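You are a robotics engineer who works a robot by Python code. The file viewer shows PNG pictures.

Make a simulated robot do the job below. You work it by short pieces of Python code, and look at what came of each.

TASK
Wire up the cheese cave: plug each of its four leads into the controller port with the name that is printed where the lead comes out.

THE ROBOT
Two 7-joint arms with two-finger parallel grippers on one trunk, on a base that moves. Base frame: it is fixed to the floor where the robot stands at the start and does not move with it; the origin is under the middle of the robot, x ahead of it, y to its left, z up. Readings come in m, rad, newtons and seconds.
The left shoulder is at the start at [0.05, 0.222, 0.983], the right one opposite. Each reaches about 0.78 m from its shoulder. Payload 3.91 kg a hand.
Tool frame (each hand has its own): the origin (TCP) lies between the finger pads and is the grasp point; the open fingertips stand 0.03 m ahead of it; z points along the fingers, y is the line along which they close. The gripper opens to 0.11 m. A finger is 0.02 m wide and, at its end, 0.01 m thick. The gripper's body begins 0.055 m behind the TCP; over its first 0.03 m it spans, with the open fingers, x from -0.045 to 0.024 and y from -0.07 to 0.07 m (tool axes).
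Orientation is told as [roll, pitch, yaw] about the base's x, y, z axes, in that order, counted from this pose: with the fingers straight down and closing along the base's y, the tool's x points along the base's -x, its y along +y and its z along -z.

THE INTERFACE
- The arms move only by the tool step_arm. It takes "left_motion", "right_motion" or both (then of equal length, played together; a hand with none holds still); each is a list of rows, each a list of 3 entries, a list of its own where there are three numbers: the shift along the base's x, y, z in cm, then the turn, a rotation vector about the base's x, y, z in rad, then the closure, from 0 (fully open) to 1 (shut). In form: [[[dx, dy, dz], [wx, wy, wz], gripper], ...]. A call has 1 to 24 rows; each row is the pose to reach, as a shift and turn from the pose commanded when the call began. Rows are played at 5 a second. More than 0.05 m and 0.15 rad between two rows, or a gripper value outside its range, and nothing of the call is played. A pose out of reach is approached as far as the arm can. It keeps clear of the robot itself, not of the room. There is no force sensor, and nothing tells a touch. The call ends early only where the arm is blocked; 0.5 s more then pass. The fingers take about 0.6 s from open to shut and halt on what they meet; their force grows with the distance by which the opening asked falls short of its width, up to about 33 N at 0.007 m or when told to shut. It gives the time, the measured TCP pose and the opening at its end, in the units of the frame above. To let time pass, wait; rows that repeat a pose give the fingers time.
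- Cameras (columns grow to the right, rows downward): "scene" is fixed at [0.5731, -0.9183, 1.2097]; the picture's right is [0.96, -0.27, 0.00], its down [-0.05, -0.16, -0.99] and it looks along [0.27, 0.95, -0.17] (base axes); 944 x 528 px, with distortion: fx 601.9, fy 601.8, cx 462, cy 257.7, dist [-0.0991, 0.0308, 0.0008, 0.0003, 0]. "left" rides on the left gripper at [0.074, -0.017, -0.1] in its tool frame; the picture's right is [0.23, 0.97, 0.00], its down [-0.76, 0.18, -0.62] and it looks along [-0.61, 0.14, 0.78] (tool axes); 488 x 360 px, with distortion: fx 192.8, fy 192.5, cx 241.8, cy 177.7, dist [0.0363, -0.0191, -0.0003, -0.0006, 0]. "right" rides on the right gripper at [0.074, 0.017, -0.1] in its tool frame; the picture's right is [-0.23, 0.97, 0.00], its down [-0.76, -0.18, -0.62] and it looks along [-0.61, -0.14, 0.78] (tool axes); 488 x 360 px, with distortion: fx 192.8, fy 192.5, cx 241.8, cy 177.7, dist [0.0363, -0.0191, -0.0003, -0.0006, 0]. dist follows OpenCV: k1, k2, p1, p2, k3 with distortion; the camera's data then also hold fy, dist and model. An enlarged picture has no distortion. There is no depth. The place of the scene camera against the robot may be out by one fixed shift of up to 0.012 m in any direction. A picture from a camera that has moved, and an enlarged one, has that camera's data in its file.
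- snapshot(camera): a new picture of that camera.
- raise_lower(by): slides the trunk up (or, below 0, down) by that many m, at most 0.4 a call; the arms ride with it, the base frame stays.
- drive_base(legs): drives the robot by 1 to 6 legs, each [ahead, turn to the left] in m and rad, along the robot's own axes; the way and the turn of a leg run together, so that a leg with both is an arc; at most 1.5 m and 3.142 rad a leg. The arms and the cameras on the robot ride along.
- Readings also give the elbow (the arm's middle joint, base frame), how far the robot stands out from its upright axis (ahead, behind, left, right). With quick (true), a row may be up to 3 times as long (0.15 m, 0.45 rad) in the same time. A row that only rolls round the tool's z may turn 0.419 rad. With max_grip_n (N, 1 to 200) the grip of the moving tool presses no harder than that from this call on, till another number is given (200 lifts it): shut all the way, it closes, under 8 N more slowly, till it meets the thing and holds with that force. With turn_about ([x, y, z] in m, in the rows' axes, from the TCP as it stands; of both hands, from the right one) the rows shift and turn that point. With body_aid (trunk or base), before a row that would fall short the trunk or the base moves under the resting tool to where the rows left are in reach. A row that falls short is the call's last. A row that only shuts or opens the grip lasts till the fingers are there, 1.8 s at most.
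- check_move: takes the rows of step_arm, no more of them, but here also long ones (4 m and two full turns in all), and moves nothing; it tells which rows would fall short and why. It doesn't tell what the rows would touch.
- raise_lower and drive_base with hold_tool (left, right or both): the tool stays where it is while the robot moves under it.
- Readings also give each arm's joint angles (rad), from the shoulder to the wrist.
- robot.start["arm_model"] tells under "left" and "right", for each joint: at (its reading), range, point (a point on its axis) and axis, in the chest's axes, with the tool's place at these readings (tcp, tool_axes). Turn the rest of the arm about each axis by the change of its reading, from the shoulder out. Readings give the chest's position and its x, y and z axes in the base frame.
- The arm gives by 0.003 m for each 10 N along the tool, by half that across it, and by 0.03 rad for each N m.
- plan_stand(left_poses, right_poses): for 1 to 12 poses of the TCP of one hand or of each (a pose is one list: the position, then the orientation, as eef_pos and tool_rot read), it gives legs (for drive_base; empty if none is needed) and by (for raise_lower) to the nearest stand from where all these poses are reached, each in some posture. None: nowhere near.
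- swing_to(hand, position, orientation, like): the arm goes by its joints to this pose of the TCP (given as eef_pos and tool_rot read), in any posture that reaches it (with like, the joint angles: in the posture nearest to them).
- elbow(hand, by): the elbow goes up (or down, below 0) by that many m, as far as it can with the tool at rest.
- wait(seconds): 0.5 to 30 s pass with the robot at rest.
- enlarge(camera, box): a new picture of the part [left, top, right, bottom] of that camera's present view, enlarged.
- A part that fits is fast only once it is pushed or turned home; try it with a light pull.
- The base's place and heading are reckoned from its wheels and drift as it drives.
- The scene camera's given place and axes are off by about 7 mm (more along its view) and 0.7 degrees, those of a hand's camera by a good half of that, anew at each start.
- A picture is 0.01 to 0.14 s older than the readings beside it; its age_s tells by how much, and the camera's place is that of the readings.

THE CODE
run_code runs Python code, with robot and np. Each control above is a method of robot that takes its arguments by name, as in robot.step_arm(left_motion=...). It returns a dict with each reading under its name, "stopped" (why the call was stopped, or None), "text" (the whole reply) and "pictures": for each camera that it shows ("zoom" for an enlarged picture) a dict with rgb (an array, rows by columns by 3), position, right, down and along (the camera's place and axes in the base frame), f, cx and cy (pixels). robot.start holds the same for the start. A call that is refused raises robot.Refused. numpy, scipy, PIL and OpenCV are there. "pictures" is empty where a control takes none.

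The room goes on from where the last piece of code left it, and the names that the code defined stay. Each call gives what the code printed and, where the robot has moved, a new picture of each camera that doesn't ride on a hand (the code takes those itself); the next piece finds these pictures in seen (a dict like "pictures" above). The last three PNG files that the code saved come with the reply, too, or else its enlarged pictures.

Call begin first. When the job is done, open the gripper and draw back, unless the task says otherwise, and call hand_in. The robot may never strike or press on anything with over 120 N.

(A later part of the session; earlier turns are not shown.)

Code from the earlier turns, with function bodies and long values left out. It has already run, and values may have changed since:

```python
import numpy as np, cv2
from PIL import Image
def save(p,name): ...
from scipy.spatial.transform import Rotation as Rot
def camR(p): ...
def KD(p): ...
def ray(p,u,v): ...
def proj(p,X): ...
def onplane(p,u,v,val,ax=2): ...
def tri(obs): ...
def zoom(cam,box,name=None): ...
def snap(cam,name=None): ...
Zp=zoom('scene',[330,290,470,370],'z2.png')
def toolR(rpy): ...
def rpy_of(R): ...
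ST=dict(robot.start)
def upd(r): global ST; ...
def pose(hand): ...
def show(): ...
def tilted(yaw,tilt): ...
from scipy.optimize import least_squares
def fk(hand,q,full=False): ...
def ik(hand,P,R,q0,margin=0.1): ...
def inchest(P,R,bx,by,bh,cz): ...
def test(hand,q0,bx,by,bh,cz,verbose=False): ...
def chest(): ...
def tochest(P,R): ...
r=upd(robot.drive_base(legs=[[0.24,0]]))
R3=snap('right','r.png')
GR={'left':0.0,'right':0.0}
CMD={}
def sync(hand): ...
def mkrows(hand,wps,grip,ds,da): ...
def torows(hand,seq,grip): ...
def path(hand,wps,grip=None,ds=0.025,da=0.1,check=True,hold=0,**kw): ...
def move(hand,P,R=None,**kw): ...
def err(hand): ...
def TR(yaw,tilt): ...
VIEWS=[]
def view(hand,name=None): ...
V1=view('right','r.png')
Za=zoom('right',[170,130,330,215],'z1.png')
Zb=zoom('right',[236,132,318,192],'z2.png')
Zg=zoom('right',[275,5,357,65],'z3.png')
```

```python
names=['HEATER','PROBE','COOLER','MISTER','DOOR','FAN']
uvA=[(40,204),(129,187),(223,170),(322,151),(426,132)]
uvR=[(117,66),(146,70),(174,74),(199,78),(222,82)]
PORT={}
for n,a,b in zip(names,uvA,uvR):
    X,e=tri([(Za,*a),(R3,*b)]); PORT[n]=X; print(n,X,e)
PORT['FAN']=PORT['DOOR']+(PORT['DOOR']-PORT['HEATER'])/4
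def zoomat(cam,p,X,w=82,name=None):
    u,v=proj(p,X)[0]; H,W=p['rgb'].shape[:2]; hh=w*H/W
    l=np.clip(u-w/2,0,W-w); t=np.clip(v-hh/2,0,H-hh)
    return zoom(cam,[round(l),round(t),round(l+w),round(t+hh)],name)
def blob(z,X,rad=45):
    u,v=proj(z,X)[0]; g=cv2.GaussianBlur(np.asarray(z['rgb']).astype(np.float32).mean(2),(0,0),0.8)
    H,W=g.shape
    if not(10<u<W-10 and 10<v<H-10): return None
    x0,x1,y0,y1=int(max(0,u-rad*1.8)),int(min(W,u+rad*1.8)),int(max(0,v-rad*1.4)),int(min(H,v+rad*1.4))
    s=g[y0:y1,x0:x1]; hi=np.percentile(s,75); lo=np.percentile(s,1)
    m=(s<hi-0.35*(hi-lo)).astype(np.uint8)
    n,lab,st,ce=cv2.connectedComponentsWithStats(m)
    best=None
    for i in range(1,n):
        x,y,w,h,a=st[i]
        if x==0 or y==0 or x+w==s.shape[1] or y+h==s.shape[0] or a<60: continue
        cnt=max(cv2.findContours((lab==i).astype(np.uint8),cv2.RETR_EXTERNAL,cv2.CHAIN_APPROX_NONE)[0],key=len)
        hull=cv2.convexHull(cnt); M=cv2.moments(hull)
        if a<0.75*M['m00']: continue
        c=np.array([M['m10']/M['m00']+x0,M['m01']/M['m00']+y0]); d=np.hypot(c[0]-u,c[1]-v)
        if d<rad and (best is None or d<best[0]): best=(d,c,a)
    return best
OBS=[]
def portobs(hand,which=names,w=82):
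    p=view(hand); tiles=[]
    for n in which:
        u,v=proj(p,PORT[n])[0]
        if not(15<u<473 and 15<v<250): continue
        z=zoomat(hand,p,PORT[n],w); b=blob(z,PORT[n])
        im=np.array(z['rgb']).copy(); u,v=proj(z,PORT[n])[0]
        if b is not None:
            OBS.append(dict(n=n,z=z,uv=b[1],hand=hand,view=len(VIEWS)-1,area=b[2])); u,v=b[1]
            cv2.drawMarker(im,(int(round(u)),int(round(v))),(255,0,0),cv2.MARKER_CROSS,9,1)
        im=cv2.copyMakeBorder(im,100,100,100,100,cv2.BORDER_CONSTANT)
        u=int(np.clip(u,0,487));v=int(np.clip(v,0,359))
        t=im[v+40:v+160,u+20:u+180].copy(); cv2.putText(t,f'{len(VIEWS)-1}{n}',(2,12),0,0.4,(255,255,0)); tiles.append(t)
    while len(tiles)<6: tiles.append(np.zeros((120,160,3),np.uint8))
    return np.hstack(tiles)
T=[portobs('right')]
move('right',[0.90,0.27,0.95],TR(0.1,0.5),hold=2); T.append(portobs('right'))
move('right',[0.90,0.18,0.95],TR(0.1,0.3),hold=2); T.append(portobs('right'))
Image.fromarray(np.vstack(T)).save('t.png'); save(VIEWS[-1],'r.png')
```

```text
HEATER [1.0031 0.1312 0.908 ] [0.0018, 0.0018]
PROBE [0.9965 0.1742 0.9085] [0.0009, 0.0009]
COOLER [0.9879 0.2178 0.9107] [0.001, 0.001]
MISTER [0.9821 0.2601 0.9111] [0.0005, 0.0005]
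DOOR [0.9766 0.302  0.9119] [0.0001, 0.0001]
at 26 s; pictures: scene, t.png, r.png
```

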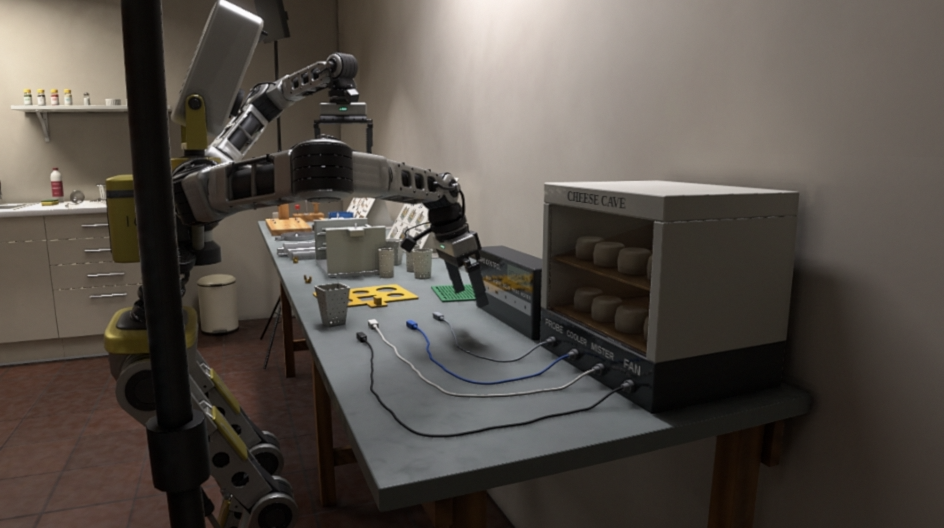

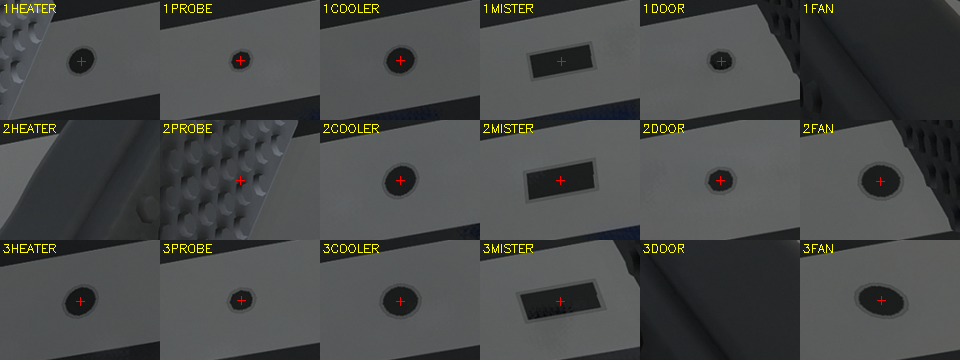

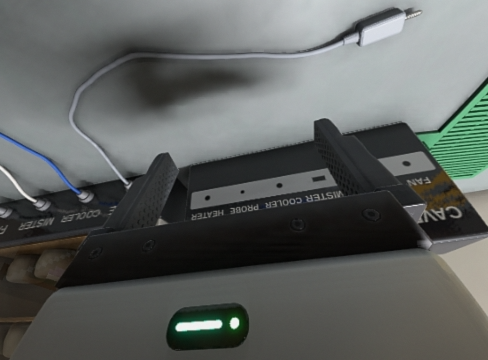

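```python
OBS=[o for o in OBS if not(o['view']==2 and o['n']=='PROBE')]
T=[]
def RX(a): return Rot.from_euler('x',a).as_matrix()
for P,R in [([0.89,0.20,0.98],TR(0.7,0.6)),([0.90,0.24,0.97],TR(0.12,1.0)),([0.89,0.29,0.98],TR(-0.4,0.6)),([0.89,0.25,0.99],RX(0.45)@TR(0.1,0.6)),([0.89,0.21,0.99],RX(-0.4)@TR(0.1,0.6)),([0.92,0.25,0.94],TR(0.12,0.3))]:
    try:
        move('right',P,R,hold=2); T.append(portobs('right')); print(err('right'),ST['right_joint angles'],ST['chest position'])
    except RuntimeError as ex: print(ex)
Image.fromarray(np.vstack(T)).save('t.png'); save(VIEWS[-1],'r.png')
```

```text
(array([0.6, 0.4, 1.4]), array([-0.0025, -0.0047,  0.0026])) [1.82, 1.206, -1.859, 1.831, 1.604, -0.894, 0.056] [0.3461, 0.4176, 1.1308]
(array([0.3, 0.1, 1. ]), array([ 0.0036, -0.0026, -0.0009])) [1.58, 1.1, -1.812, 2.115, 0.424, -1.019, 1.461] [0.3473, 0.4185, 1.1352]
(array([-1.1,  0.4,  0.2]), array([ 0.0026, -0.0044, -0.0032])) [1.672, 0.691, -1.696, 1.838, 1.031, -1.562, 1.705] [0.3462, 0.4185, 1.1373]
(array([-0.6,  0.8,  0.4]), array([ 0.0027, -0.0031, -0.0011])) [1.543, 1.182, -1.573, 1.963, 1.272, -0.819, 1.075] [0.3463, 0.4188, 1.1373]
(array([ 0.9, -0.7,  1.5]), array([-0.0007, -0.0058, -0.0032])) [1.754, 0.916, -1.787, 1.95, 0.969, -1.504, 0.991] [0.3452, 0.4169, 1.1358]
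(array([-0.6, -1.4,  0. ]), array([ 0.0007,  0.0021, -0.0017])) [1.595, 0.817, -1.655, 1.576, 1.372, -1.295, 0.81] [0.3452, 0.4171, 1.1358]
at 38 s; pictures: scene, t.png, r.png
```

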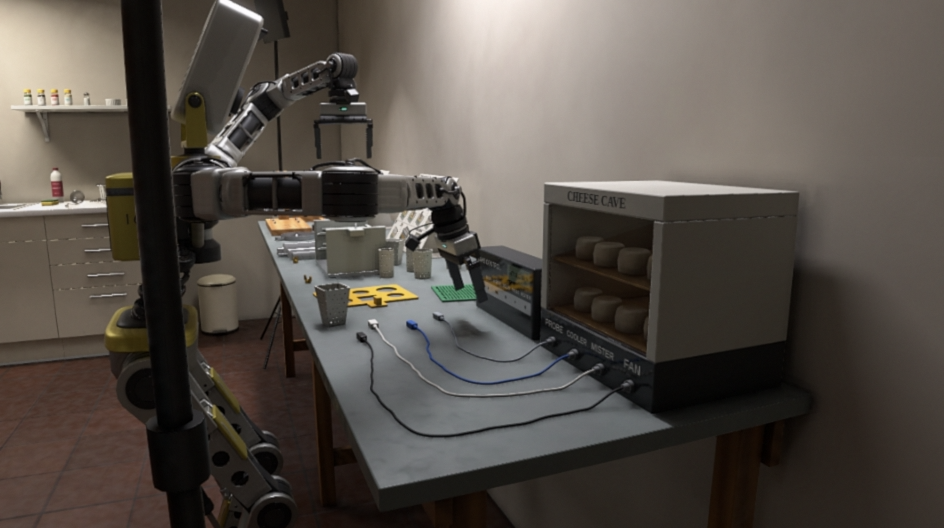

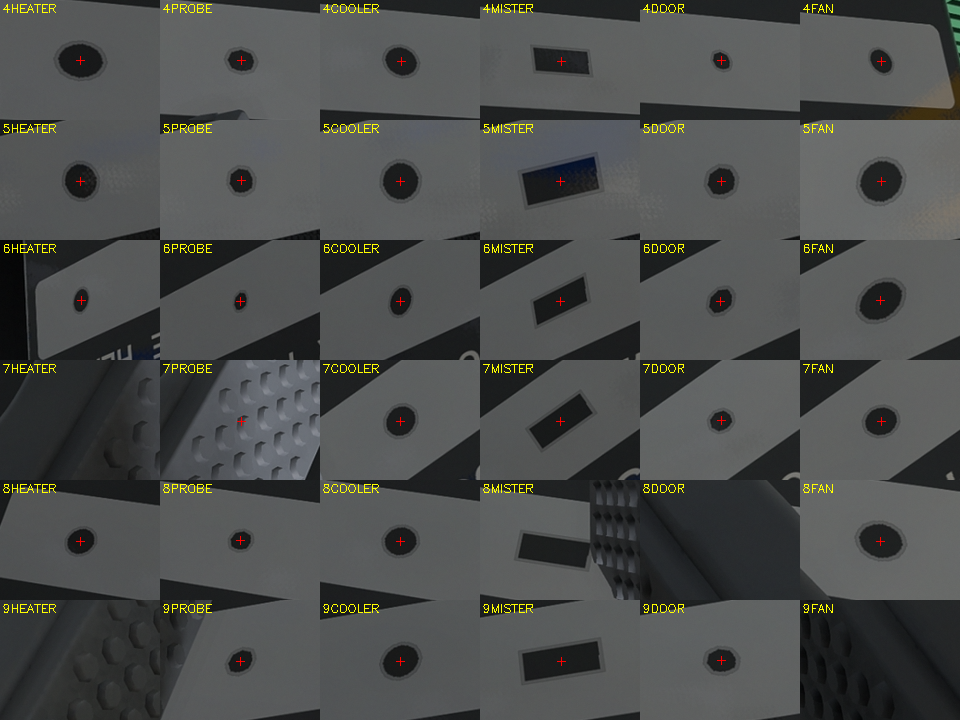

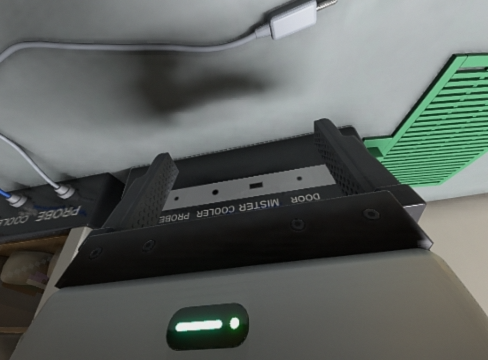

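```python
def ortho(M):
    U,_,Vt=np.linalg.svd(M); return U@Vt
def corr(p,d):
    q=dict(p); Rc=ortho(camR(p)).T
    q['position']=np.array(p['position'])+Rc@d[:3]
    Rn=Rc@Rot.from_rotvec(d[3:6]).as_matrix()
    q['right'],q['down'],q['along']=Rn.T; return q
def pin(z,X):
    c=camR(z)@(np.array(X)-z['position']); return np.array([z['f']*c[0]/c[2]+z['cx'],z['f']*c[1]/c[2]+z['cy']])
def BA(OBS,sp=0.0005,sr=0.002,pernoise=True):
    vs=sorted(set(o['view'] for o in OBS))
    def unpack(x): return x[:6],dict(zip(names,x[6:24].reshape(6,3))),dict(zip(vs,x[24:].reshape(-1,6)))
    def f(x):
        d,P,nv=unpack(x); r=[]
        for o in OBS:
            z=corr(o['z'],d); X=P[o['n']]
            if pernoise:
                n=nv[o['view']]; tp=VIEWS[o['view']]['tool'][0]
                X=tp+Rot.from_rotvec(n[3:]).as_matrix()@(X-tp)+n[:3]
            r+=list((pin(z,X)-o['uv'])/0.7)
        r+=list(d[:3]/0.004)+list(d[3:]/0.007)
        for v in vs: r+=list(nv[v][:3]/sp)+list(nv[v][3:]/sr)
        return np.array(r)
    x0=np.r_[np.zeros(6),np.array([PORT[n] for n in names]).ravel(),np.zeros(6*len(vs))]
    s=least_squares(f,x0,x_scale=1e-3)
    cov=np.linalg.inv(s.jac.T@s.jac)
    return unpack(s.x),s.fun[:2*len(OBS)]*0.7,np.sqrt(np.diag(cov))[:24]
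(d0,P0_,nv),res,sd=BA(OBS,pernoise=False); print(d0,res.std())
(dR,PP,nv),res,sd=BA(OBS); print(dR,res.std(),sd)
for n in names: print(n,PP[n],P0_[n])
for v in nv: print(v,nv[v]*1000)
A=np.array([PP[n] for n in names]); print(np.diff(A,axis=0), np.arctan2(-(A[-1]-A[0])[0],(A[-1]-A[0])[1]))
```

```text
[ 0.0022 -0.0035 -0.0032 -0.0083 -0.0038 -0.0021] 2.5508999786610884
[ 0.0012 -0.0006 -0.0033  0.0009 -0.004  -0.0018] 1.4491869149186913 [0.0009 0.0008 0.0009 0.0025 0.0027 0.0032 0.0009 0.0008 0.0009 0.0007 0.0007 0.0009 0.0007 0.0007 0.0008 0.0007 0.0007 0.0008 0.0007 0.0008 0.0008 0.0008
 0.0009 0.0009]
HEATER [1.0002 0.1286 0.9086] [1.0009 0.1297 0.9081]
PROBE [0.9954 0.1723 0.9086] [0.9957 0.1734 0.908 ]
COOLER [0.9913 0.2167 0.9087] [0.9913 0.2178 0.9082]
MISTER [0.9868 0.2605 0.9087] [0.9867 0.2616 0.9082]
DOOR [0.9818 0.3043 0.9089] [0.9814 0.3052 0.9084]
FAN [0.9773 0.348  0.9088] [0.9769 0.3487 0.9084]
1 [ 0.0971  0.4489 -0.7681  0.5639  1.4156  1.7041]
2 [-0.2042 -0.4058  0.1673  1.0884  0.0558 -1.207 ]
3 [ 0.5173 -0.1762  0.2171  0.8098 -0.5565  0.5551]
4 [ 0.5534 -0.0206 -0.1308 -3.839  -0.8083  1.4665]
5 [ 0.5177  0.0976 -0.0613 -3.1464 -0.7601  2.7119]
6 [ 0.0838 -0.5051 -0.6073  1.9363  1.0831  0.7857]
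7 [ -2.4192   0.3597   0.9275   2.3633   1.836  -10.2194]
8 [-0.0735  0.1213  0.4199  0.7883 -0.5062  0.5894]
9 [ 0.9297  0.1085 -0.1592 -0.0089 -0.2872  2.6316]
[[-0.0048  0.0438 -0.    ]
 [-0.0041  0.0444  0.0001]
 [-0.0045  0.0438 -0.    ]
 [-0.0049  0.0438  0.0002]
 [-0.0046  0.0438 -0.    ]] 0.10416228432703933
at 38 s; pictures: none, as the robot has not moved
```

```python
rr=res.reshape(-1,2)
for o,e in zip(OBS,rr):
    if np.linalg.norm(e)>1.5: print(o['view'],o['n'],e,o['area'])
OBS=[o for o in OBS if not(o['view']==7 and o['n'] in('PROBE','HEATER'))]
(d0,P0_,nv),res,sd=BA(OBS,pernoise=False); print(d0,res.std())
(dR,PP,nv),res,sd=BA(OBS,0.0004,0.0015); print(dR,res.std(),sd)
for n in names: print(n,PP[n],P0_[n])
for v in nv: print(v,nv[v]*1000)
A=np.array([PP[n] for n in names]); print(np.diff(A,axis=0), np.arctan2(-(A[-1]-A[0])[0],(A[-1]-A[0])[1]))
```

```text
5 PROBE [-1.7732 -0.2246] 483
7 PROBE [9.2125 0.1449] 91
7 COOLER [-7.7632 -0.2851] 737
7 MISTER [-3.5442 -0.2674] 1592
7 FAN [2.1163 0.4001] 753
9 PROBE [-1.6613 -0.7567] 447
9 COOLER [1.338  0.6898] 944
[ 0.0029 -0.0031 -0.0035 -0.0103 -0.0071 -0.0023] 1.5219315225189034
[ 0.0032 -0.0019 -0.0032 -0.0064 -0.0083 -0.0015] 0.1593222946918112 [0.0008 0.0007 0.0008 0.0021 0.0023 0.0027 0.0007 0.0007 0.0008 0.0006 0.0006 0.0007 0.0006 0.0006 0.0007 0.0005 0.0006 0.0007 0.0006 0.0006 0.0007 0.0006
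 0.0007 0.0007]
HEATER [1.0004 0.1297 0.9093] [1.0008 0.1295 0.909 ]
PROBE [0.996  0.1736 0.9092] [0.9964 0.1736 0.9088]
COOLER [0.9914 0.2175 0.9093] [0.9914 0.2176 0.9091]
MISTER [0.987  0.2613 0.9092] [0.9869 0.2614 0.909 ]
DOOR [0.9822 0.305  0.9093] [0.9816 0.3051 0.9091]
FAN [0.9777 0.3486 0.9093] [0.9773 0.3486 0.9091]
1 [-0.2974  0.3125 -0.4622  0.8581  1.1059  0.4208]
2 [-0.358  -0.2782  0.1847  0.5106  0.0576 -0.682 ]
3 [ 0.329  -0.2036  0.1566  0.0112 -0.387  -0.5942]
4 [-0.0776 -0.2996 -0.0399 -0.002   0.1681 -0.4691]
5 [ 0.1062  0.191   0.1108 -1.2604 -0.381   0.5081]
6 [-0.1579 -0.3315 -0.2558  0.1229  0.5452 -0.7764]
7 [ 0.3979  0.1065  0.0633 -0.4512 -0.6017  0.201 ]
8 [-0.1332  0.1235  0.2566  0.3165 -0.1934  0.3684]
9 [ 0.1888  0.38   -0.0136  0.0253 -0.0834  0.7208]
[[-0.0044  0.0439 -0.0001]
 [-0.0046  0.0439  0.0001]
 [-0.0044  0.0438 -0.0001]
 [-0.0048  0.0437  0.0001]
 [-0.0045  0.0436 -0.    ]] 0.10355928324388791
at 38 s; pictures: none, as the robot has not moved
```

```python
PORT={n:PP[n].copy() for n in names}; TH=0.1036
NF=np.array([np.cos(TH),np.sin(TH),0]); TF=np.array([-np.sin(TH),np.cos(TH),0]); UP=np.array([0,0,1.])
def C(p): return corr(p,dR)
path('right',[([0.89,0.25,0.99],TR(0.12,0.3)),([0.85,0.26,0.98],TR(1.0,0.26)),([0.85,0.27,0.97],TR(1.75,0.26))],hold=2)
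print(err('right'),ST['right_joint angles'])
G1=view('right','r.png')
Zg1=zoomat('right',C(G1),[0.862,0.28,0.868],82,'z1.png')
```

```text
(array([ 0. , -0.1, -0.3]), array([ 0.0039,  0.0007, -0.001 ])) [1.583, 0.887, -1.538, 1.614, 1.785, -1.445, -0.895]
at 43 s; pictures: scene, r.png, z1.png
```

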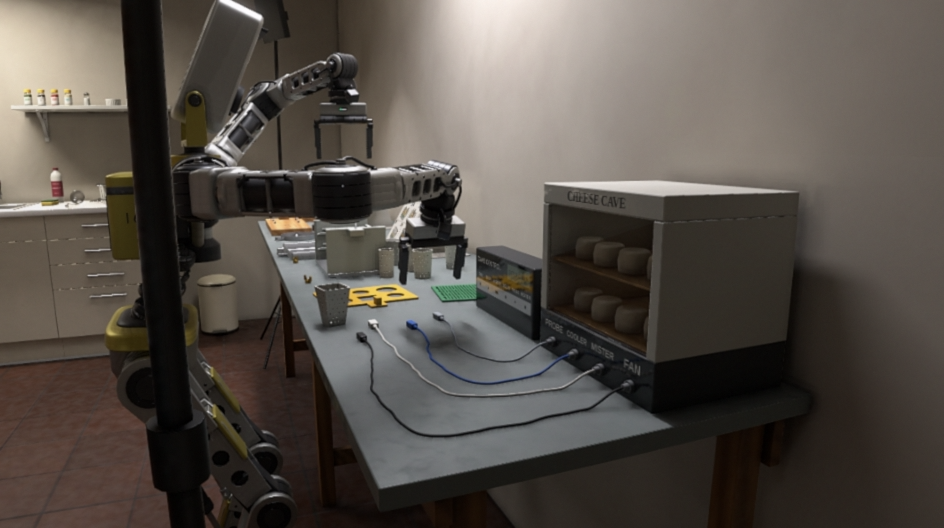

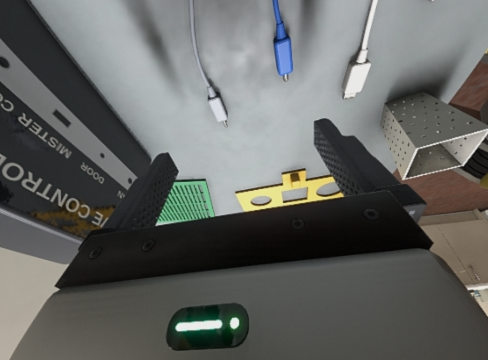

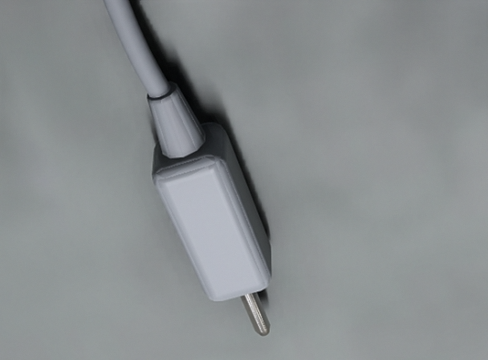

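```python
print('tip',tri([(C(Zg),444,125),(C(Zg1),264,332)]))
print('relief',tri([(C(Zg),53,277),(C(Zg1),161,93)]))
Zcup1=zoom('right',[370,80,488,190],'z3.png')
move('right',[0.80,0.32,0.98],TR(1.75,0.0),hold=2); print(err('right'),ST['right_joint angles'])
G2=view('right','r.png')
Zg2=zoomat('right',C(G2),[0.862,0.28,0.865],82,'z1.png')
```

```text
tip (array([0.8633, 0.3259, 0.8523]), [0.0003, 0.0003])
relief (array([0.8754, 0.2724, 0.8528]), [0.0003, 0.0003])
(array([-0.3,  0.1,  0.7]), array([ 0.0029, -0.0046, -0.003 ])) [1.677, 0.724, -1.6, 1.815, 1.655, -1.587, -0.522]
at 44 s; pictures: scene, z3.png, r.png, z1.png
```

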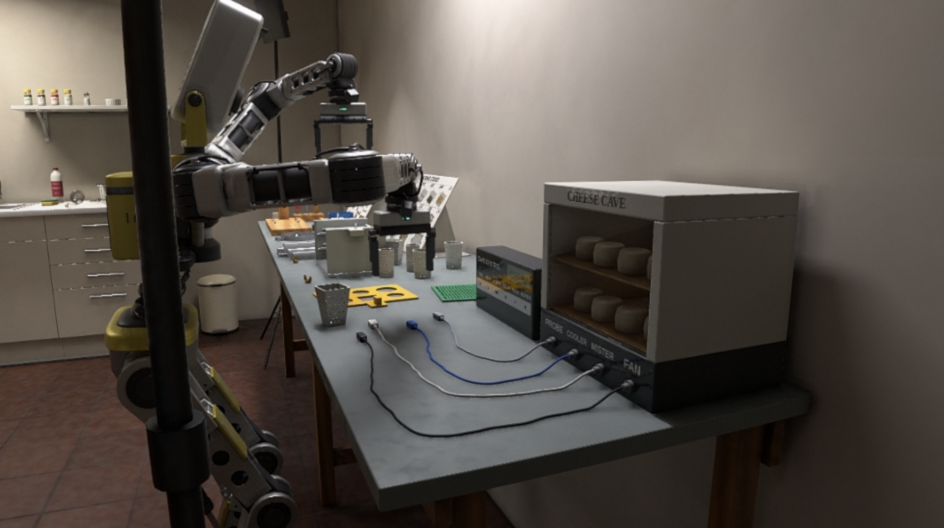

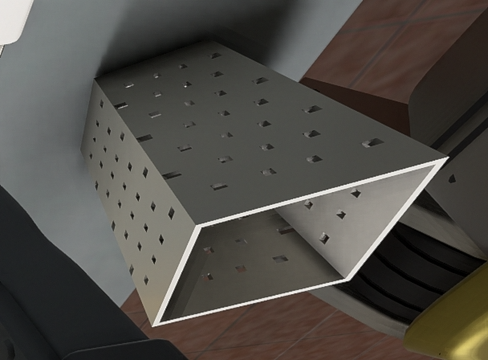

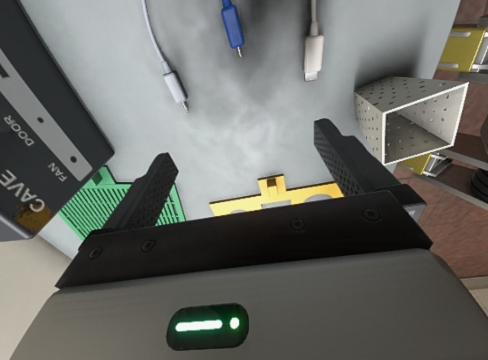

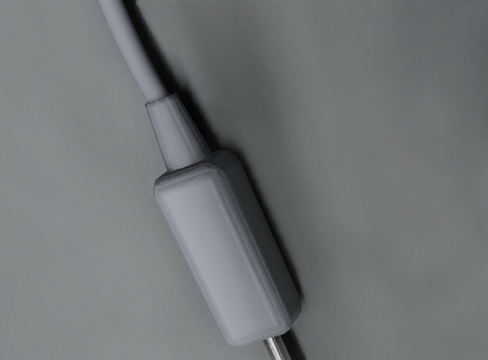

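```python
ZA={}
cG=C(G2)
for n,uv in dict(grey=(175,88),blue=(233,30),white=(313,55)).items():
    X=onplane(cG,*uv,0.8525); print(n,X); ZA[n]=zoomat('right',cG,X,82)
Zcup2=zoom('right',[345,65,488,175])
Image.fromarray(np.vstack([np.hstack([ZA['grey']['rgb'],ZA['blue']['rgb']]),np.hstack([ZA['white']['rgb'],Zcup2['rgb']])])).save('t.png')
move('right',[0.74,0.21,0.97],TR(1.65,0.15),hold=2); print(err('right'),ST['right_joint angles'])
G3=view('right','r.png')
```

```text
grey [0.8724 0.2949 0.8525]
blue [0.8039 0.2479 0.8525]
white [0.726  0.2721 0.8525]
(array([ 0.8, -0.3,  1.5]), array([ 0.0032, -0.0027,  0.0055])) [1.609, 1.243, -1.541, 2.131, 1.703, -1.496, -0.63]
at 46 s; pictures: scene, t.png, r.png
```

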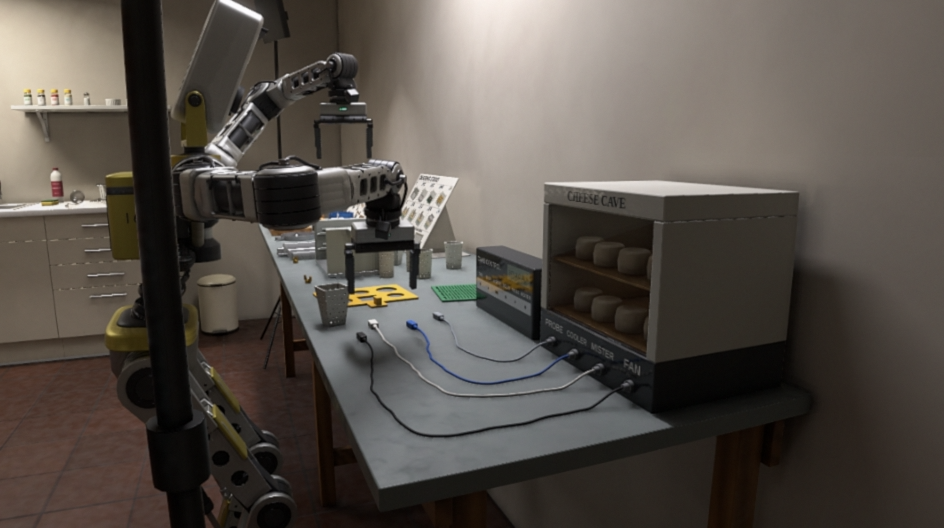

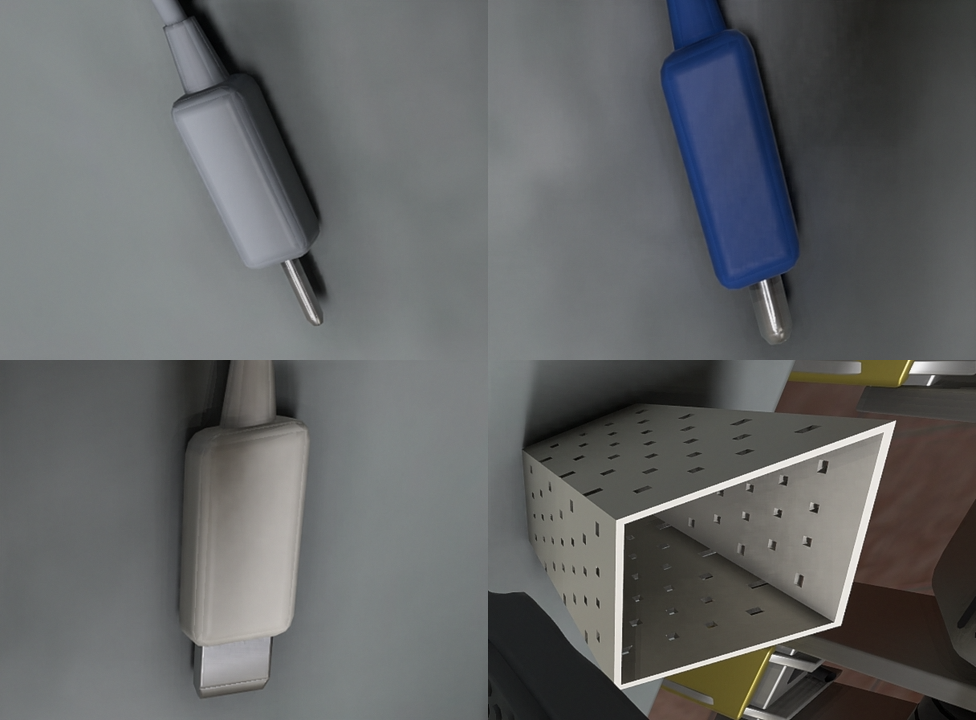

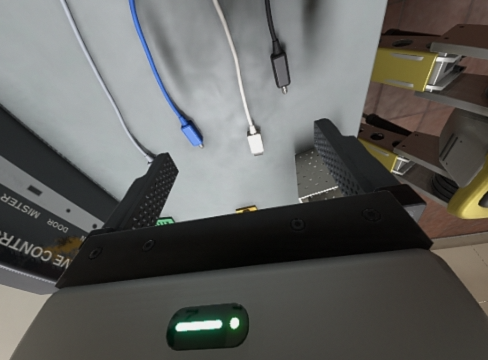

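```python
for a,b in [((196,225),(617-488,520-360)),((448,157),(895-488,421-360)),((153,326),(620-488,689-360)),((347,281),(840-488,626-360)),((95,79),(523-488,450-360))]:
    print('cup',tri([(C(Zcup1),*a),(C(Zcup2),*b)]))
ZB={}
cG=C(G3)
for n,uv in dict(black=(280,70),blue=(192,134),white=(255,143)).items():
    X=onplane(cG,*uv,0.8525); print(n,X); ZB[n]=zoomat('right',cG,X,82)
Image.fromarray(np.vstack([np.hstack([ZB['black']['rgb'],ZB['blue']['rgb']]),np.hstack([ZB['white']['rgb'],0*Zcup2['rgb']])])).save('t.png')
def onface(p,u,v,off=0.0):
    o,d=ray(p,u,v); P=PORT['COOLER']-NF*off; return o+d*((P-o)@NF)/(d@NF)
def fc(X): 
    d=np.array(X)-PORT['COOLER']; return np.array([d@NF,d@TF,d[2]])
print('bottom edge',[fc(onface(C(Za),*uv)) for uv in [(5,108),(250,58),(440,20)]])
Image.fromarray(np.array(VIEWS[5]['rgb'])).resize((976,720),Image.LANCZOS).save('v5.png')
print('R3 top',[fc(onface(C(R3),*uv)) for uv in [(86,98),(262,122),(100,38),(254,67)]])
```

```text
cup (array([0.6882, 0.3028, 0.9311]), [0.0001, 0.0001])
cup (array([0.6366, 0.2835, 0.9311]), [0.0001, 0.0001])
cup (array([0.6677, 0.3546, 0.9307]), [0.0005, 0.0005])
cup (array([0.6169, 0.3359, 0.9307]), [0.0001, 0.0001])
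cup (array([0.6751, 0.3089, 0.8519]), [0.0001, 0.0001])
black [0.6965 0.1933 0.8525]
blue [0.8069 0.2507 0.8525]
white [0.7296 0.2778 0.8525]
bottom edge [array([-0.    , -0.1083, -0.0581]), array([ 0.    ,  0.0196, -0.0565]), array([ 0.    ,  0.1077, -0.055 ])]
R3 top [array([-0.    , -0.1153,  0.0761]), array([0.    , 0.1571, 0.0801]), array([ 0.    , -0.1187, -0.0576]), array([ 0.    ,  0.1612, -0.0677])]
at 46 s; pictures: t.png, v5.png
```

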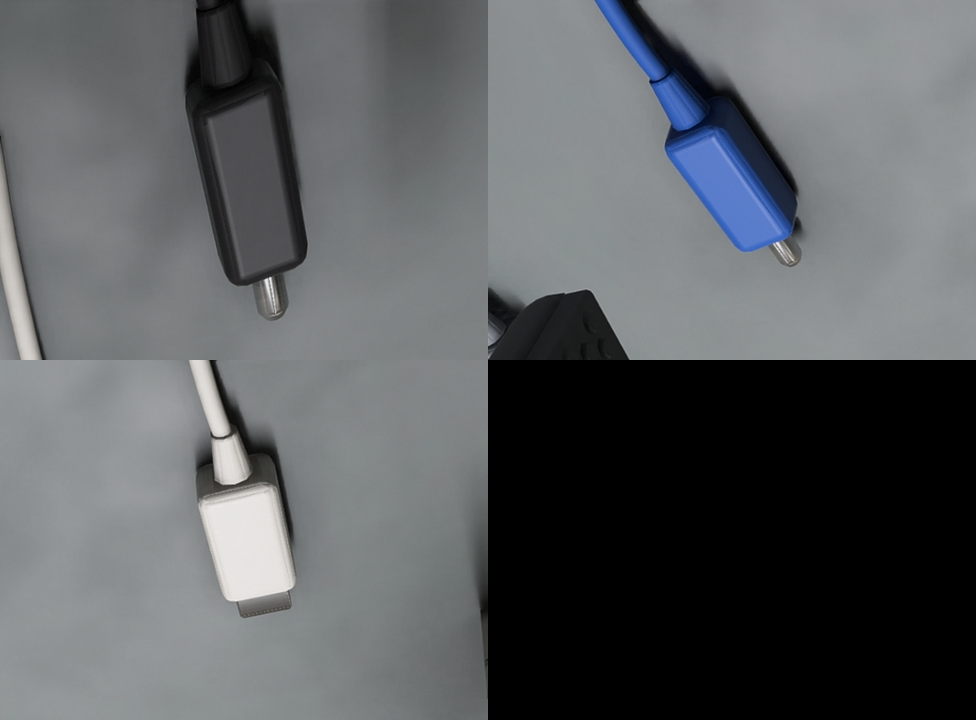

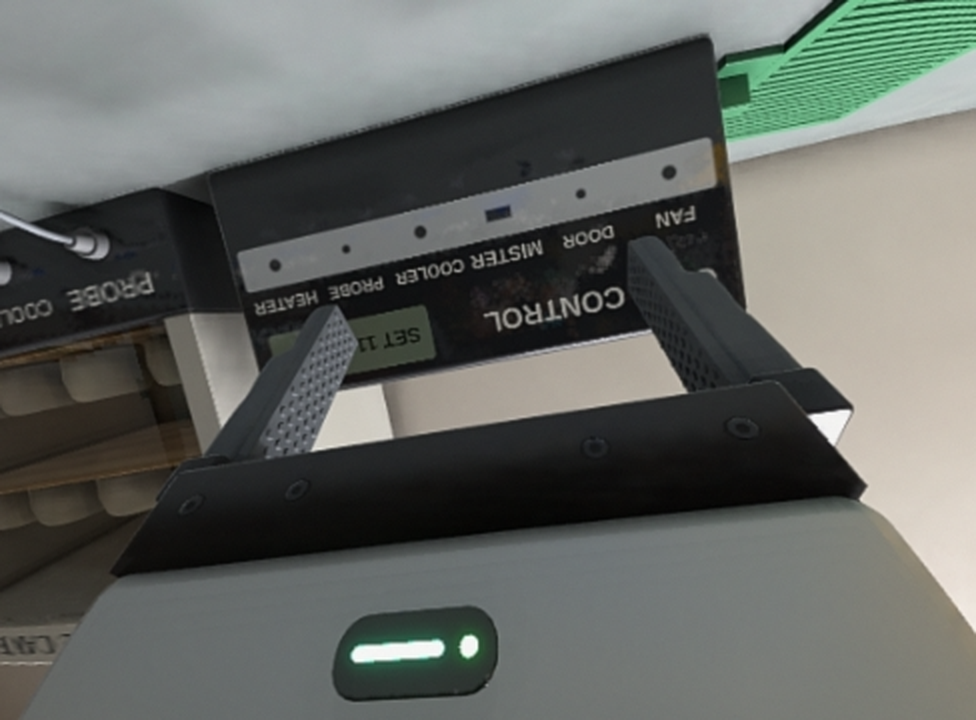

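```python
og=[(C(Zg),444,125),(C(Zg1),264,332),(C(ZA['grey']),319,324)]
print(tri(og),tri(og[1:]),tri(og[::2]))
og=[(C(Zg),53,277),(C(Zg1),161,93),(C(ZA['grey']),178,24),(C(Zg2),160,99)]
print(tri(og),tri(og[1:3]),tri(og[::2]))
print('blue',tri([(C(ZA['blue']),776-488,342),(C(ZB['blue']),794-488,262)]))
print('white',tri([(C(ZA['white']),233,692-360),(C(ZB['white']),266,611-360)]))
for z in (Zg,Zg1,ZA['grey']): print(z['position'],z['f'],z['cx'],z['cy'])
print('bottom v5',[fc(onface(C(VIEWS[5]),u/2-0.25,v/2-0.25)) for u,v in [(212,172),(450,108),(706,36)]])
print('top v5',[fc(onface(C(VIEWS[5]),u/2-0.25,v/2-0.25)) for u,v in [(385,381),(630,336)]])
```

```text
(array([0.863 , 0.3235, 0.8546]), [0.0017, 0.0001, 0.0018]) (array([0.8627, 0.3205, 0.8586]), [0.0, 0.0]) (array([0.8633, 0.3238, 0.8538]), [0.0018, 0.0018])
(array([0.875 , 0.2702, 0.8555]), [0.0022, 0.0004, 0.0012, 0.0013]) (array([0.8744, 0.2688, 0.8591]), [0.0, 0.0]) (array([0.8763, 0.2712, 0.8525]), [0.0016, 0.0016])
blue (array([0.7981, 0.2695, 0.8589]), [0.0, 0.0])
white (array([0.7263, 0.2939, 0.8594]), [0.0004, 0.0004])
[0.756  0.2258 1.0225] 1164.9 -197.8 1029.2
[0.8499 0.1713 1.049 ] 1152.4 355.2 634.9
[0.7959 0.2436 1.0804] 1161.1 641.0 714.1
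bottom v5 [array([ 0.    , -0.1115, -0.0579]), array([ 0.    ,  0.0294, -0.0577]), array([-0.    ,  0.1566, -0.0577])]
top v5 [array([ 0.    , -0.039 ,  0.0781]), array([0.    , 0.1012, 0.0778])]
at 46 s; pictures: none, as the robot has not moved
```

```python
Zp2=zoom('scene',[330,290,470,370])
a=np.array(Zp['rgb']).astype(float);b=np.array(Zp2['rgb']).astype(float)
Image.fromarray(np.dstack([a.mean(2),b.mean(2),b.mean(2)]).astype(np.uint8)).save('t.png')
for i,uv in [(0,(345,25)),(3,(421,11))]:
    print(i,onplane(C(VIEWS[i]),*uv,0.8588))
print(onplane(C(Zg),444,125,0.8588),onplane(C(Zg),53,277,0.8588))
```

```text
0 [0.8582 0.3184 0.8588]
3 [0.8606 0.3209 0.8588]
[0.8593 0.3225 0.8588] [0.8712 0.2711 0.8588]
at 46 s; pictures: t.png
```

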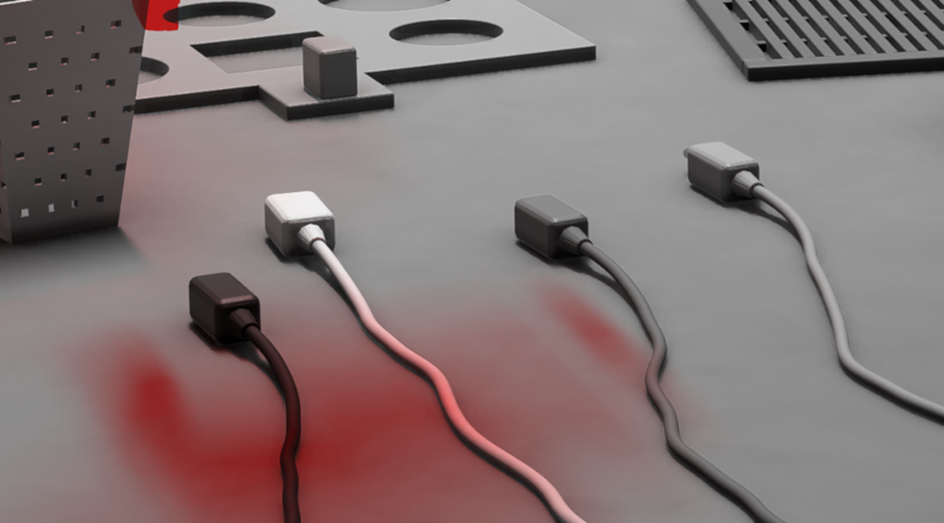

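```python
def vi(p): return [i for i,v in enumerate(VIEWS) if v is p][0]
EX=[]
def addobs(n,z,v,uv,s=1.5): EX.append(dict(n=n,z=z,uv=np.array(uv,float),view=vi(v),s=s))
addobs('gt',Zg,V1,(444,125));addobs('gt',Zg1,G1,(264,332));addobs('gt',ZA['grey'],G2,(319,324))
addobs('gr',Zg,V1,(53,277));addobs('gr',Zg1,G1,(161,93));addobs('gr',ZA['grey'],G2,(178,24));addobs('gr',Zg2,G2,(160,99))
addobs('bt',ZA['blue'],G2,(288,342));addobs('bt',ZB['blue'],G3,(306,262))
for i,(a,b) in enumerate([((196,225),(617-488,520-360)),((448,157),(895-488,421-360)),((153,326),(620-488,689-360)),((347,281),(840-488,626-360)),((95,79),(523-488,450-360))]):
    addobs('c%d'%i,Zcup1,G1,a);addobs('c%d'%i,Zcup2,G2,b)
def BA2(O,sp=0.0004,sr=0.0012,sf=1e-6,d_init=None):
    vs=sorted(set(o['view'] for o in O)); ns=sorted(set(o['n'] for o in O)); N=len(ns)
    X0=[tri([(corr(o['z'],d_init),*o['uv']) for o in O if o['n']==n])[0] for n in ns]
    def unpack(x): return x[:6],x[6:9],dict(zip(ns,x[9:9+3*N].reshape(N,3))),dict(zip(vs,x[9+3*N:].reshape(-1,6)))
    pos=np.array([o['z']['position'] for o in O]); Rc=np.array([ortho(camR(o['z'])) for o in O]); tp=np.array([VIEWS[o['view']]['tool'][0] for o in O])
    ff=np.array([o['z']['f'] for o in O]); cc=np.array([[o['z']['cx'],o['z']['cy']] for o in O]); uv=np.array([o['uv'] for o in O]); sg=np.array([o.get('s',0.4) for o in O])
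    ni=[ns.index(o['n']) for o in O]; vj=[vs.index(o['view']) for o in O]
    def f(x):
        d=x[:6];k=x[6:9];P=x[9:9+3*N].reshape(N,3);nv=x[9+3*N:].reshape(-1,6)
        X=tp+Rot.from_rotvec(nv[vj,3:]).apply(P[ni]-tp)+nv[vj,:3]
        c=np.einsum('nij,nj->ni',Rc,X-pos)-d[:3]; c=c@Rot.from_rotvec(d[3:]).as_matrix()
        u=(c[:,:2]/c[:,2:]*(1+k[0])+k[1:])*ff[:,None]+cc
        return np.r_[((u-uv)/sg[:,None]).ravel(),d[:3]/0.004,d[3:]/0.007,k/sf,(nv[:,:3]/sp).ravel(),(nv[:,3:]/sr).ravel()]
    s=least_squares(f,np.r_[d_init,0,0,0,np.ravel(X0),np.zeros(6*len(vs))],x_scale=1e-3)
    return unpack(s.x),s.fun[:2*len(O)].reshape(-1,2)*sg[:,None],2*s.cost,np.sqrt(np.diag(np.linalg.inv(s.jac.T@s.jac)))[:9]
for sf in (1e-6,0.02):
    (d,k,P,nv),res,cost,sd=BA2(OBS+EX,sf=sf,d_init=dR)
    print('d',d,'k',k,'cost',cost,'sd',sd); print(res[len(OBS):].round(1).tolist())
    for n in ('PROBE','FAN','gt','gr','bt','c4'): print(n,P[n])
    for v in nv: print(v,(nv[v]*1000).round(1))
```

```text
d [ 0.0032 -0.0013 -0.0016 -0.0075 -0.0081 -0.0019] k [-0. -0.  0.] cost 46.36492557507647 sd [0.0005 0.0005 0.0005 0.0016 0.0018 0.0019 0.     0.     0.    ]
[[-0.4, 0.1], [0.1, -0.0], [0.3, 0.6], [-0.1, 0.4], [0.0, -0.5], [0.3, -0.6], [0.1, 1.0], [-0.4, -0.1], [0.5, 0.1], [-0.5, 0.2], [0.4, -0.2], [-0.9, 0.1], [0.7, -0.3], [1.7, -0.7], [-1.4, 0.8], [0.5, -0.1], [-0.4, 0.2], [-0.6, 0.2], [0.5, -0.3]]
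PROBE [0.9961 0.174  0.9102]
FAN [0.978  0.3478 0.9102]
gt [0.8628 0.323  0.857 ]
gr [0.8745 0.2709 0.8575]
bt [0.7981 0.2715 0.8583]
c4 [0.6745 0.3112 0.8505]
0 [-0.3  0.3 -0.1  0.3  0.4  0.2]
1 [-0.4  0.3 -0.5  0.9  0.9  0.2]
2 [-0.4 -0.1  0.1  0.8  0.2 -0.4]
3 [ 0.5 -0.6 -0.2 -0.2 -0.  -0.7]
4 [-0.2 -0.1  0.1  0.7  0.1 -0.3]
5 [-0.1  0.2  0.5 -1.3 -0.5  0.2]
6 [-0.2 -0.4 -0.2 -0.3  0.3 -0.7]
7 [ 0.6 -0.   0.1 -0.6 -0.6  0.1]
8 [-0.2  0.2  0.5  0.2 -0.3  0.5]
9 [ 0.5  0.5 -0.4 -0.   0.1  1. ]
10 [ 0.   0.1  0.2  0.1  0.2 -0. ]
11 [ 0.2 -0.3 -0.1 -0.3 -0.4 -0.2]
12 [ 0.2 -0.1 -0.  -0.1 -0.2 -0.1]
d [ 0.0027 -0.0012 -0.0014 -0.009  -0.0086 -0.0018] k [-0.0015 -0.0023  0.002 ] cost 45.26923140304005 sd [0.0008 0.0006 0.001  0.0032 0.002  0.002  0.0043 0.003  0.0036]
[[-0.4, 0.0], [0.1, 0.0], [0.2, 0.5], [0.0, 0.5], [0.1, -0.6], [0.4, -0.6], [0.1, 1.0], [-0.3, -0.1], [0.4, 0.1], [-0.6, 0.2], [0.5, -0.3], [-0.9, 0.1], [0.8, -0.3], [1.6, -0.7], [-1.4, 0.8], [0.4, -0.1], [-0.3, 0.2], [-0.5, 0.2], [0.5, -0.3]]
PROBE [0.9962 0.1739 0.9101]
FAN [0.9778 0.3476 0.9103]
gt [0.8628 0.3228 0.8571]
gr [0.8746 0.2709 0.8575]
bt [0.7982 0.2715 0.8582]
c4 [0.6745 0.3111 0.8505]
0 [-0.3  0.2 -0.1  0.2  0.3  0.2]
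1 [-0.4  0.3 -0.5  0.9  0.9  0.2]
2 [-0.5 -0.1  0.1  0.8  0.2 -0.4]
3 [ 0.5 -0.5 -0.2 -0.3 -0.1 -0.9]
4 [-0.3 -0.2  0.2  0.5  0.1  0. ]
5 [ 0.   0.2  0.4 -1.4 -0.5  0.1]
6 [-0.2 -0.4 -0.2 -0.2  0.3 -0.6]
7 [ 0.5  0.   0.1 -0.5 -0.5  0. ]
8 [-0.1  0.2  0.4  0.4 -0.3  0.5]
9 [ 0.4  0.5 -0.4 -0.1  0.1  0.8]
10 [0.  0.1 0.3 0.1 0.2 0. ]
11 [ 0.2 -0.3 -0.1 -0.2 -0.4 -0.2]
12 [ 0.1 -0.1 -0.  -0.1 -0.1 -0.1]
at 46 s; pictures: none, as the robot has not moved
```

```python
(dR,k,PB,nv),res,cost,sd=BA2(OBS+EX,d_init=dR)
PORT={n:PB[n].copy() for n in names}
A=np.array([PORT[n] for n in names]); print(A, np.arctan2(-(A[-1]-A[0])[0],(A[-1]-A[0])[1]))
ZT=0.8505
def ortho_img(z,cen,ax_u,ax_v,half=(0.035,0.02),s=12000):
    W=int(2*half[0]*s);H=int(2*half[1]*s)
    a,b=np.meshgrid((np.arange(W)-W/2)/s,(np.arange(H)-H/2)/s)
    X=np.array(cen)+a[...,None]*ax_u+b[...,None]*ax_v
    c=(X-z['position'])@camR(z).T
    u=(z['f']*c[...,0]/c[...,2]+z['cx']).astype(np.float32);v=(z['f']*c[...,1]/c[...,2]+z['cy']).astype(np.float32)
    return cv2.remap(np.asarray(z['rgb']),u,v,cv2.INTER_CUBIC)
def plugwire(z,tip,Rp,m,scale=1,col=(255,0,0),gain=1.0):
    im=np.clip(np.array(z['rgb']).astype(float)*gain,0,255).astype(np.uint8)
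    if scale!=1: im=cv2.resize(im,None,fx=scale,fy=scale,interpolation=cv2.INTER_CUBIC)
    def P(x,y,zz): return tuple(np.round(((pin(z,np.array(tip)+Rp@np.array([x,y,zz]))+0.5)*scale-0.5)*16).astype(int).tolist())
    def box(x0,x1,w,h,c):
        for a in (-w/2,w/2):
            for b in (-h/2,h/2): cv2.line(im,P(x0,a,b),P(x1,a,b),c,1,cv2.LINE_AA,4)
        for x in (x0,x1):
            q=[(-w/2,-h/2),(w/2,-h/2),(w/2,h/2),(-w/2,h/2)]
            for i in range(4): cv2.line(im,P(x,*q[i]),P(x,*q[(i+1)%4]),c,1,cv2.LINE_AA,4)
    box(-m['pl'],-m['pl']-m['L'],m['W'],m['H'],col)
    if 'pw' in m: box(0,-m['pl'],m['pw'],m['ph'],(0,255,0))
    cv2.line(im,P(0,0,0),P(-m['pl']-m['L']-0.012,0,0),(0,255,0),1,cv2.LINE_AA,4)
    cv2.circle(im,P(0,0,0),32,(0,255,0),1,cv2.LINE_AA,4);cv2.circle(im,P(-m['pl']-m['L']-0.012,0,0),32,(0,255,0),1,cv2.LINE_AA,4)
    return im
def RZ(a): return Rot.from_euler('z',a).as_matrix()
MOD={'grey':dict(pl=0.014,L=0.028,W=0.013,H=0.013)}
PL={'grey':(np.array([0.8628,0.3232,0.8572]),1.792)}
ims=[plugwire(C(z),PL['grey'][0],RZ(PL['grey'][1]),MOD['grey']) for z in (Zg,Zg1,ZA['grey'],Zg2)]
Image.fromarray(np.vstack([np.hstack(ims[:2]),np.hstack(ims[2:])])).save('t.png')
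```

```text
[[1.0005 0.1304 0.9104]
 [0.9961 0.174  0.9102]
 [0.9916 0.2176 0.9103]
 [0.9873 0.2611 0.9102]
 [0.9825 0.3044 0.9102]
 [0.978  0.3478 0.9102]] 0.1030932070987908
at 46 s; pictures: t.png
```

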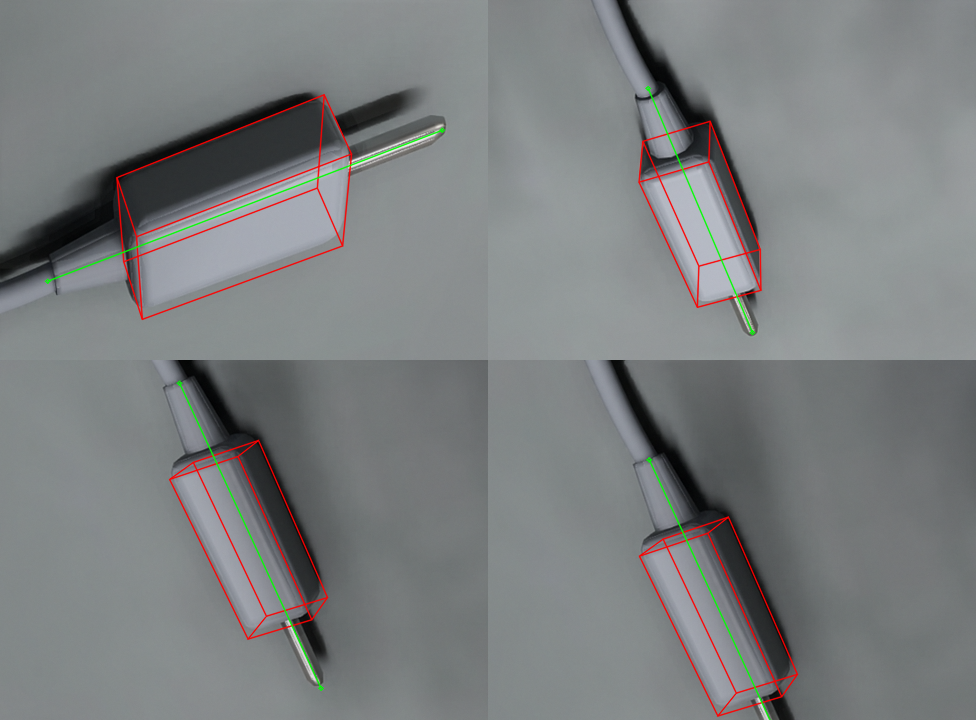

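```python
TH=0.1033
NF=np.array([np.cos(TH),np.sin(TH),0]); TF=np.array([-np.sin(TH),np.cos(TH),0])
MOD['grey']=dict(pl=0.0137,L=0.0295,W=0.013,H=0.013)
TILT=0.2
def gw(w): return 1-w/0.11
def goto(hand,P,R,tol=0.0005,tola=0.004,n=3,**kw):
    P=np.array(P,float)
    move(hand,P,R,hold=1,**kw)
    for i in range(n):
        Pm,Rm=pose(hand); e=P-Pm; a=Rot.from_matrix(R@Rm.T).as_rotvec()
        if np.linalg.norm(e)<tol and np.linalg.norm(a)<tola: break
        move(hand,CMD[hand][0]+0.8*e,Rot.from_rotvec(0.8*a).as_matrix()@CMD[hand][1],hold=1,check=False)
    Pm,Rm=pose(hand); print('goto err mm',(Pm-P)*1000,'rad',Rot.from_matrix(Rm@R.T).as_rotvec())
def grasp_pose(n,dz=0.0):
    tip,yaw=PL[n]; P=tip-RZ(yaw)@np.array([MOD[n]['pl']+0.017+0.0053,0,0]); P[2]=ZT+0.0328+dz
    return P,TR(yaw,TILT)
P,R=grasp_pose('grey',0.07); move('right',P,R,grip=gw(0.032))
P,R=grasp_pose('grey',0.022); goto('right',P,R); print(ST['right_grip_width'],ST['right_joint angles'])
H1=view('right','r.png'); Zh=zoomat('right',C(H1),PL['grey'][0]-RZ(PL['grey'][1])@[0.028,0,0],130)
Image.fromarray(plugwire(C(Zh),PL['grey'][0],RZ(PL['grey'][1]),MOD['grey'],2)).save('z1.png')
Zs=zoom('scene',[390,275,490,345],'z2.png')
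```

```text
goto err mm [-0.0985 -0.7772  0.9   ] rad [-0.0069  0.0035 -0.    ]
0.0319 [1.471, 0.756, -1.581, 1.482, 1.667, -1.374, -0.949]
at 50 s; pictures: scene, r.png, z1.png, z2.png
```

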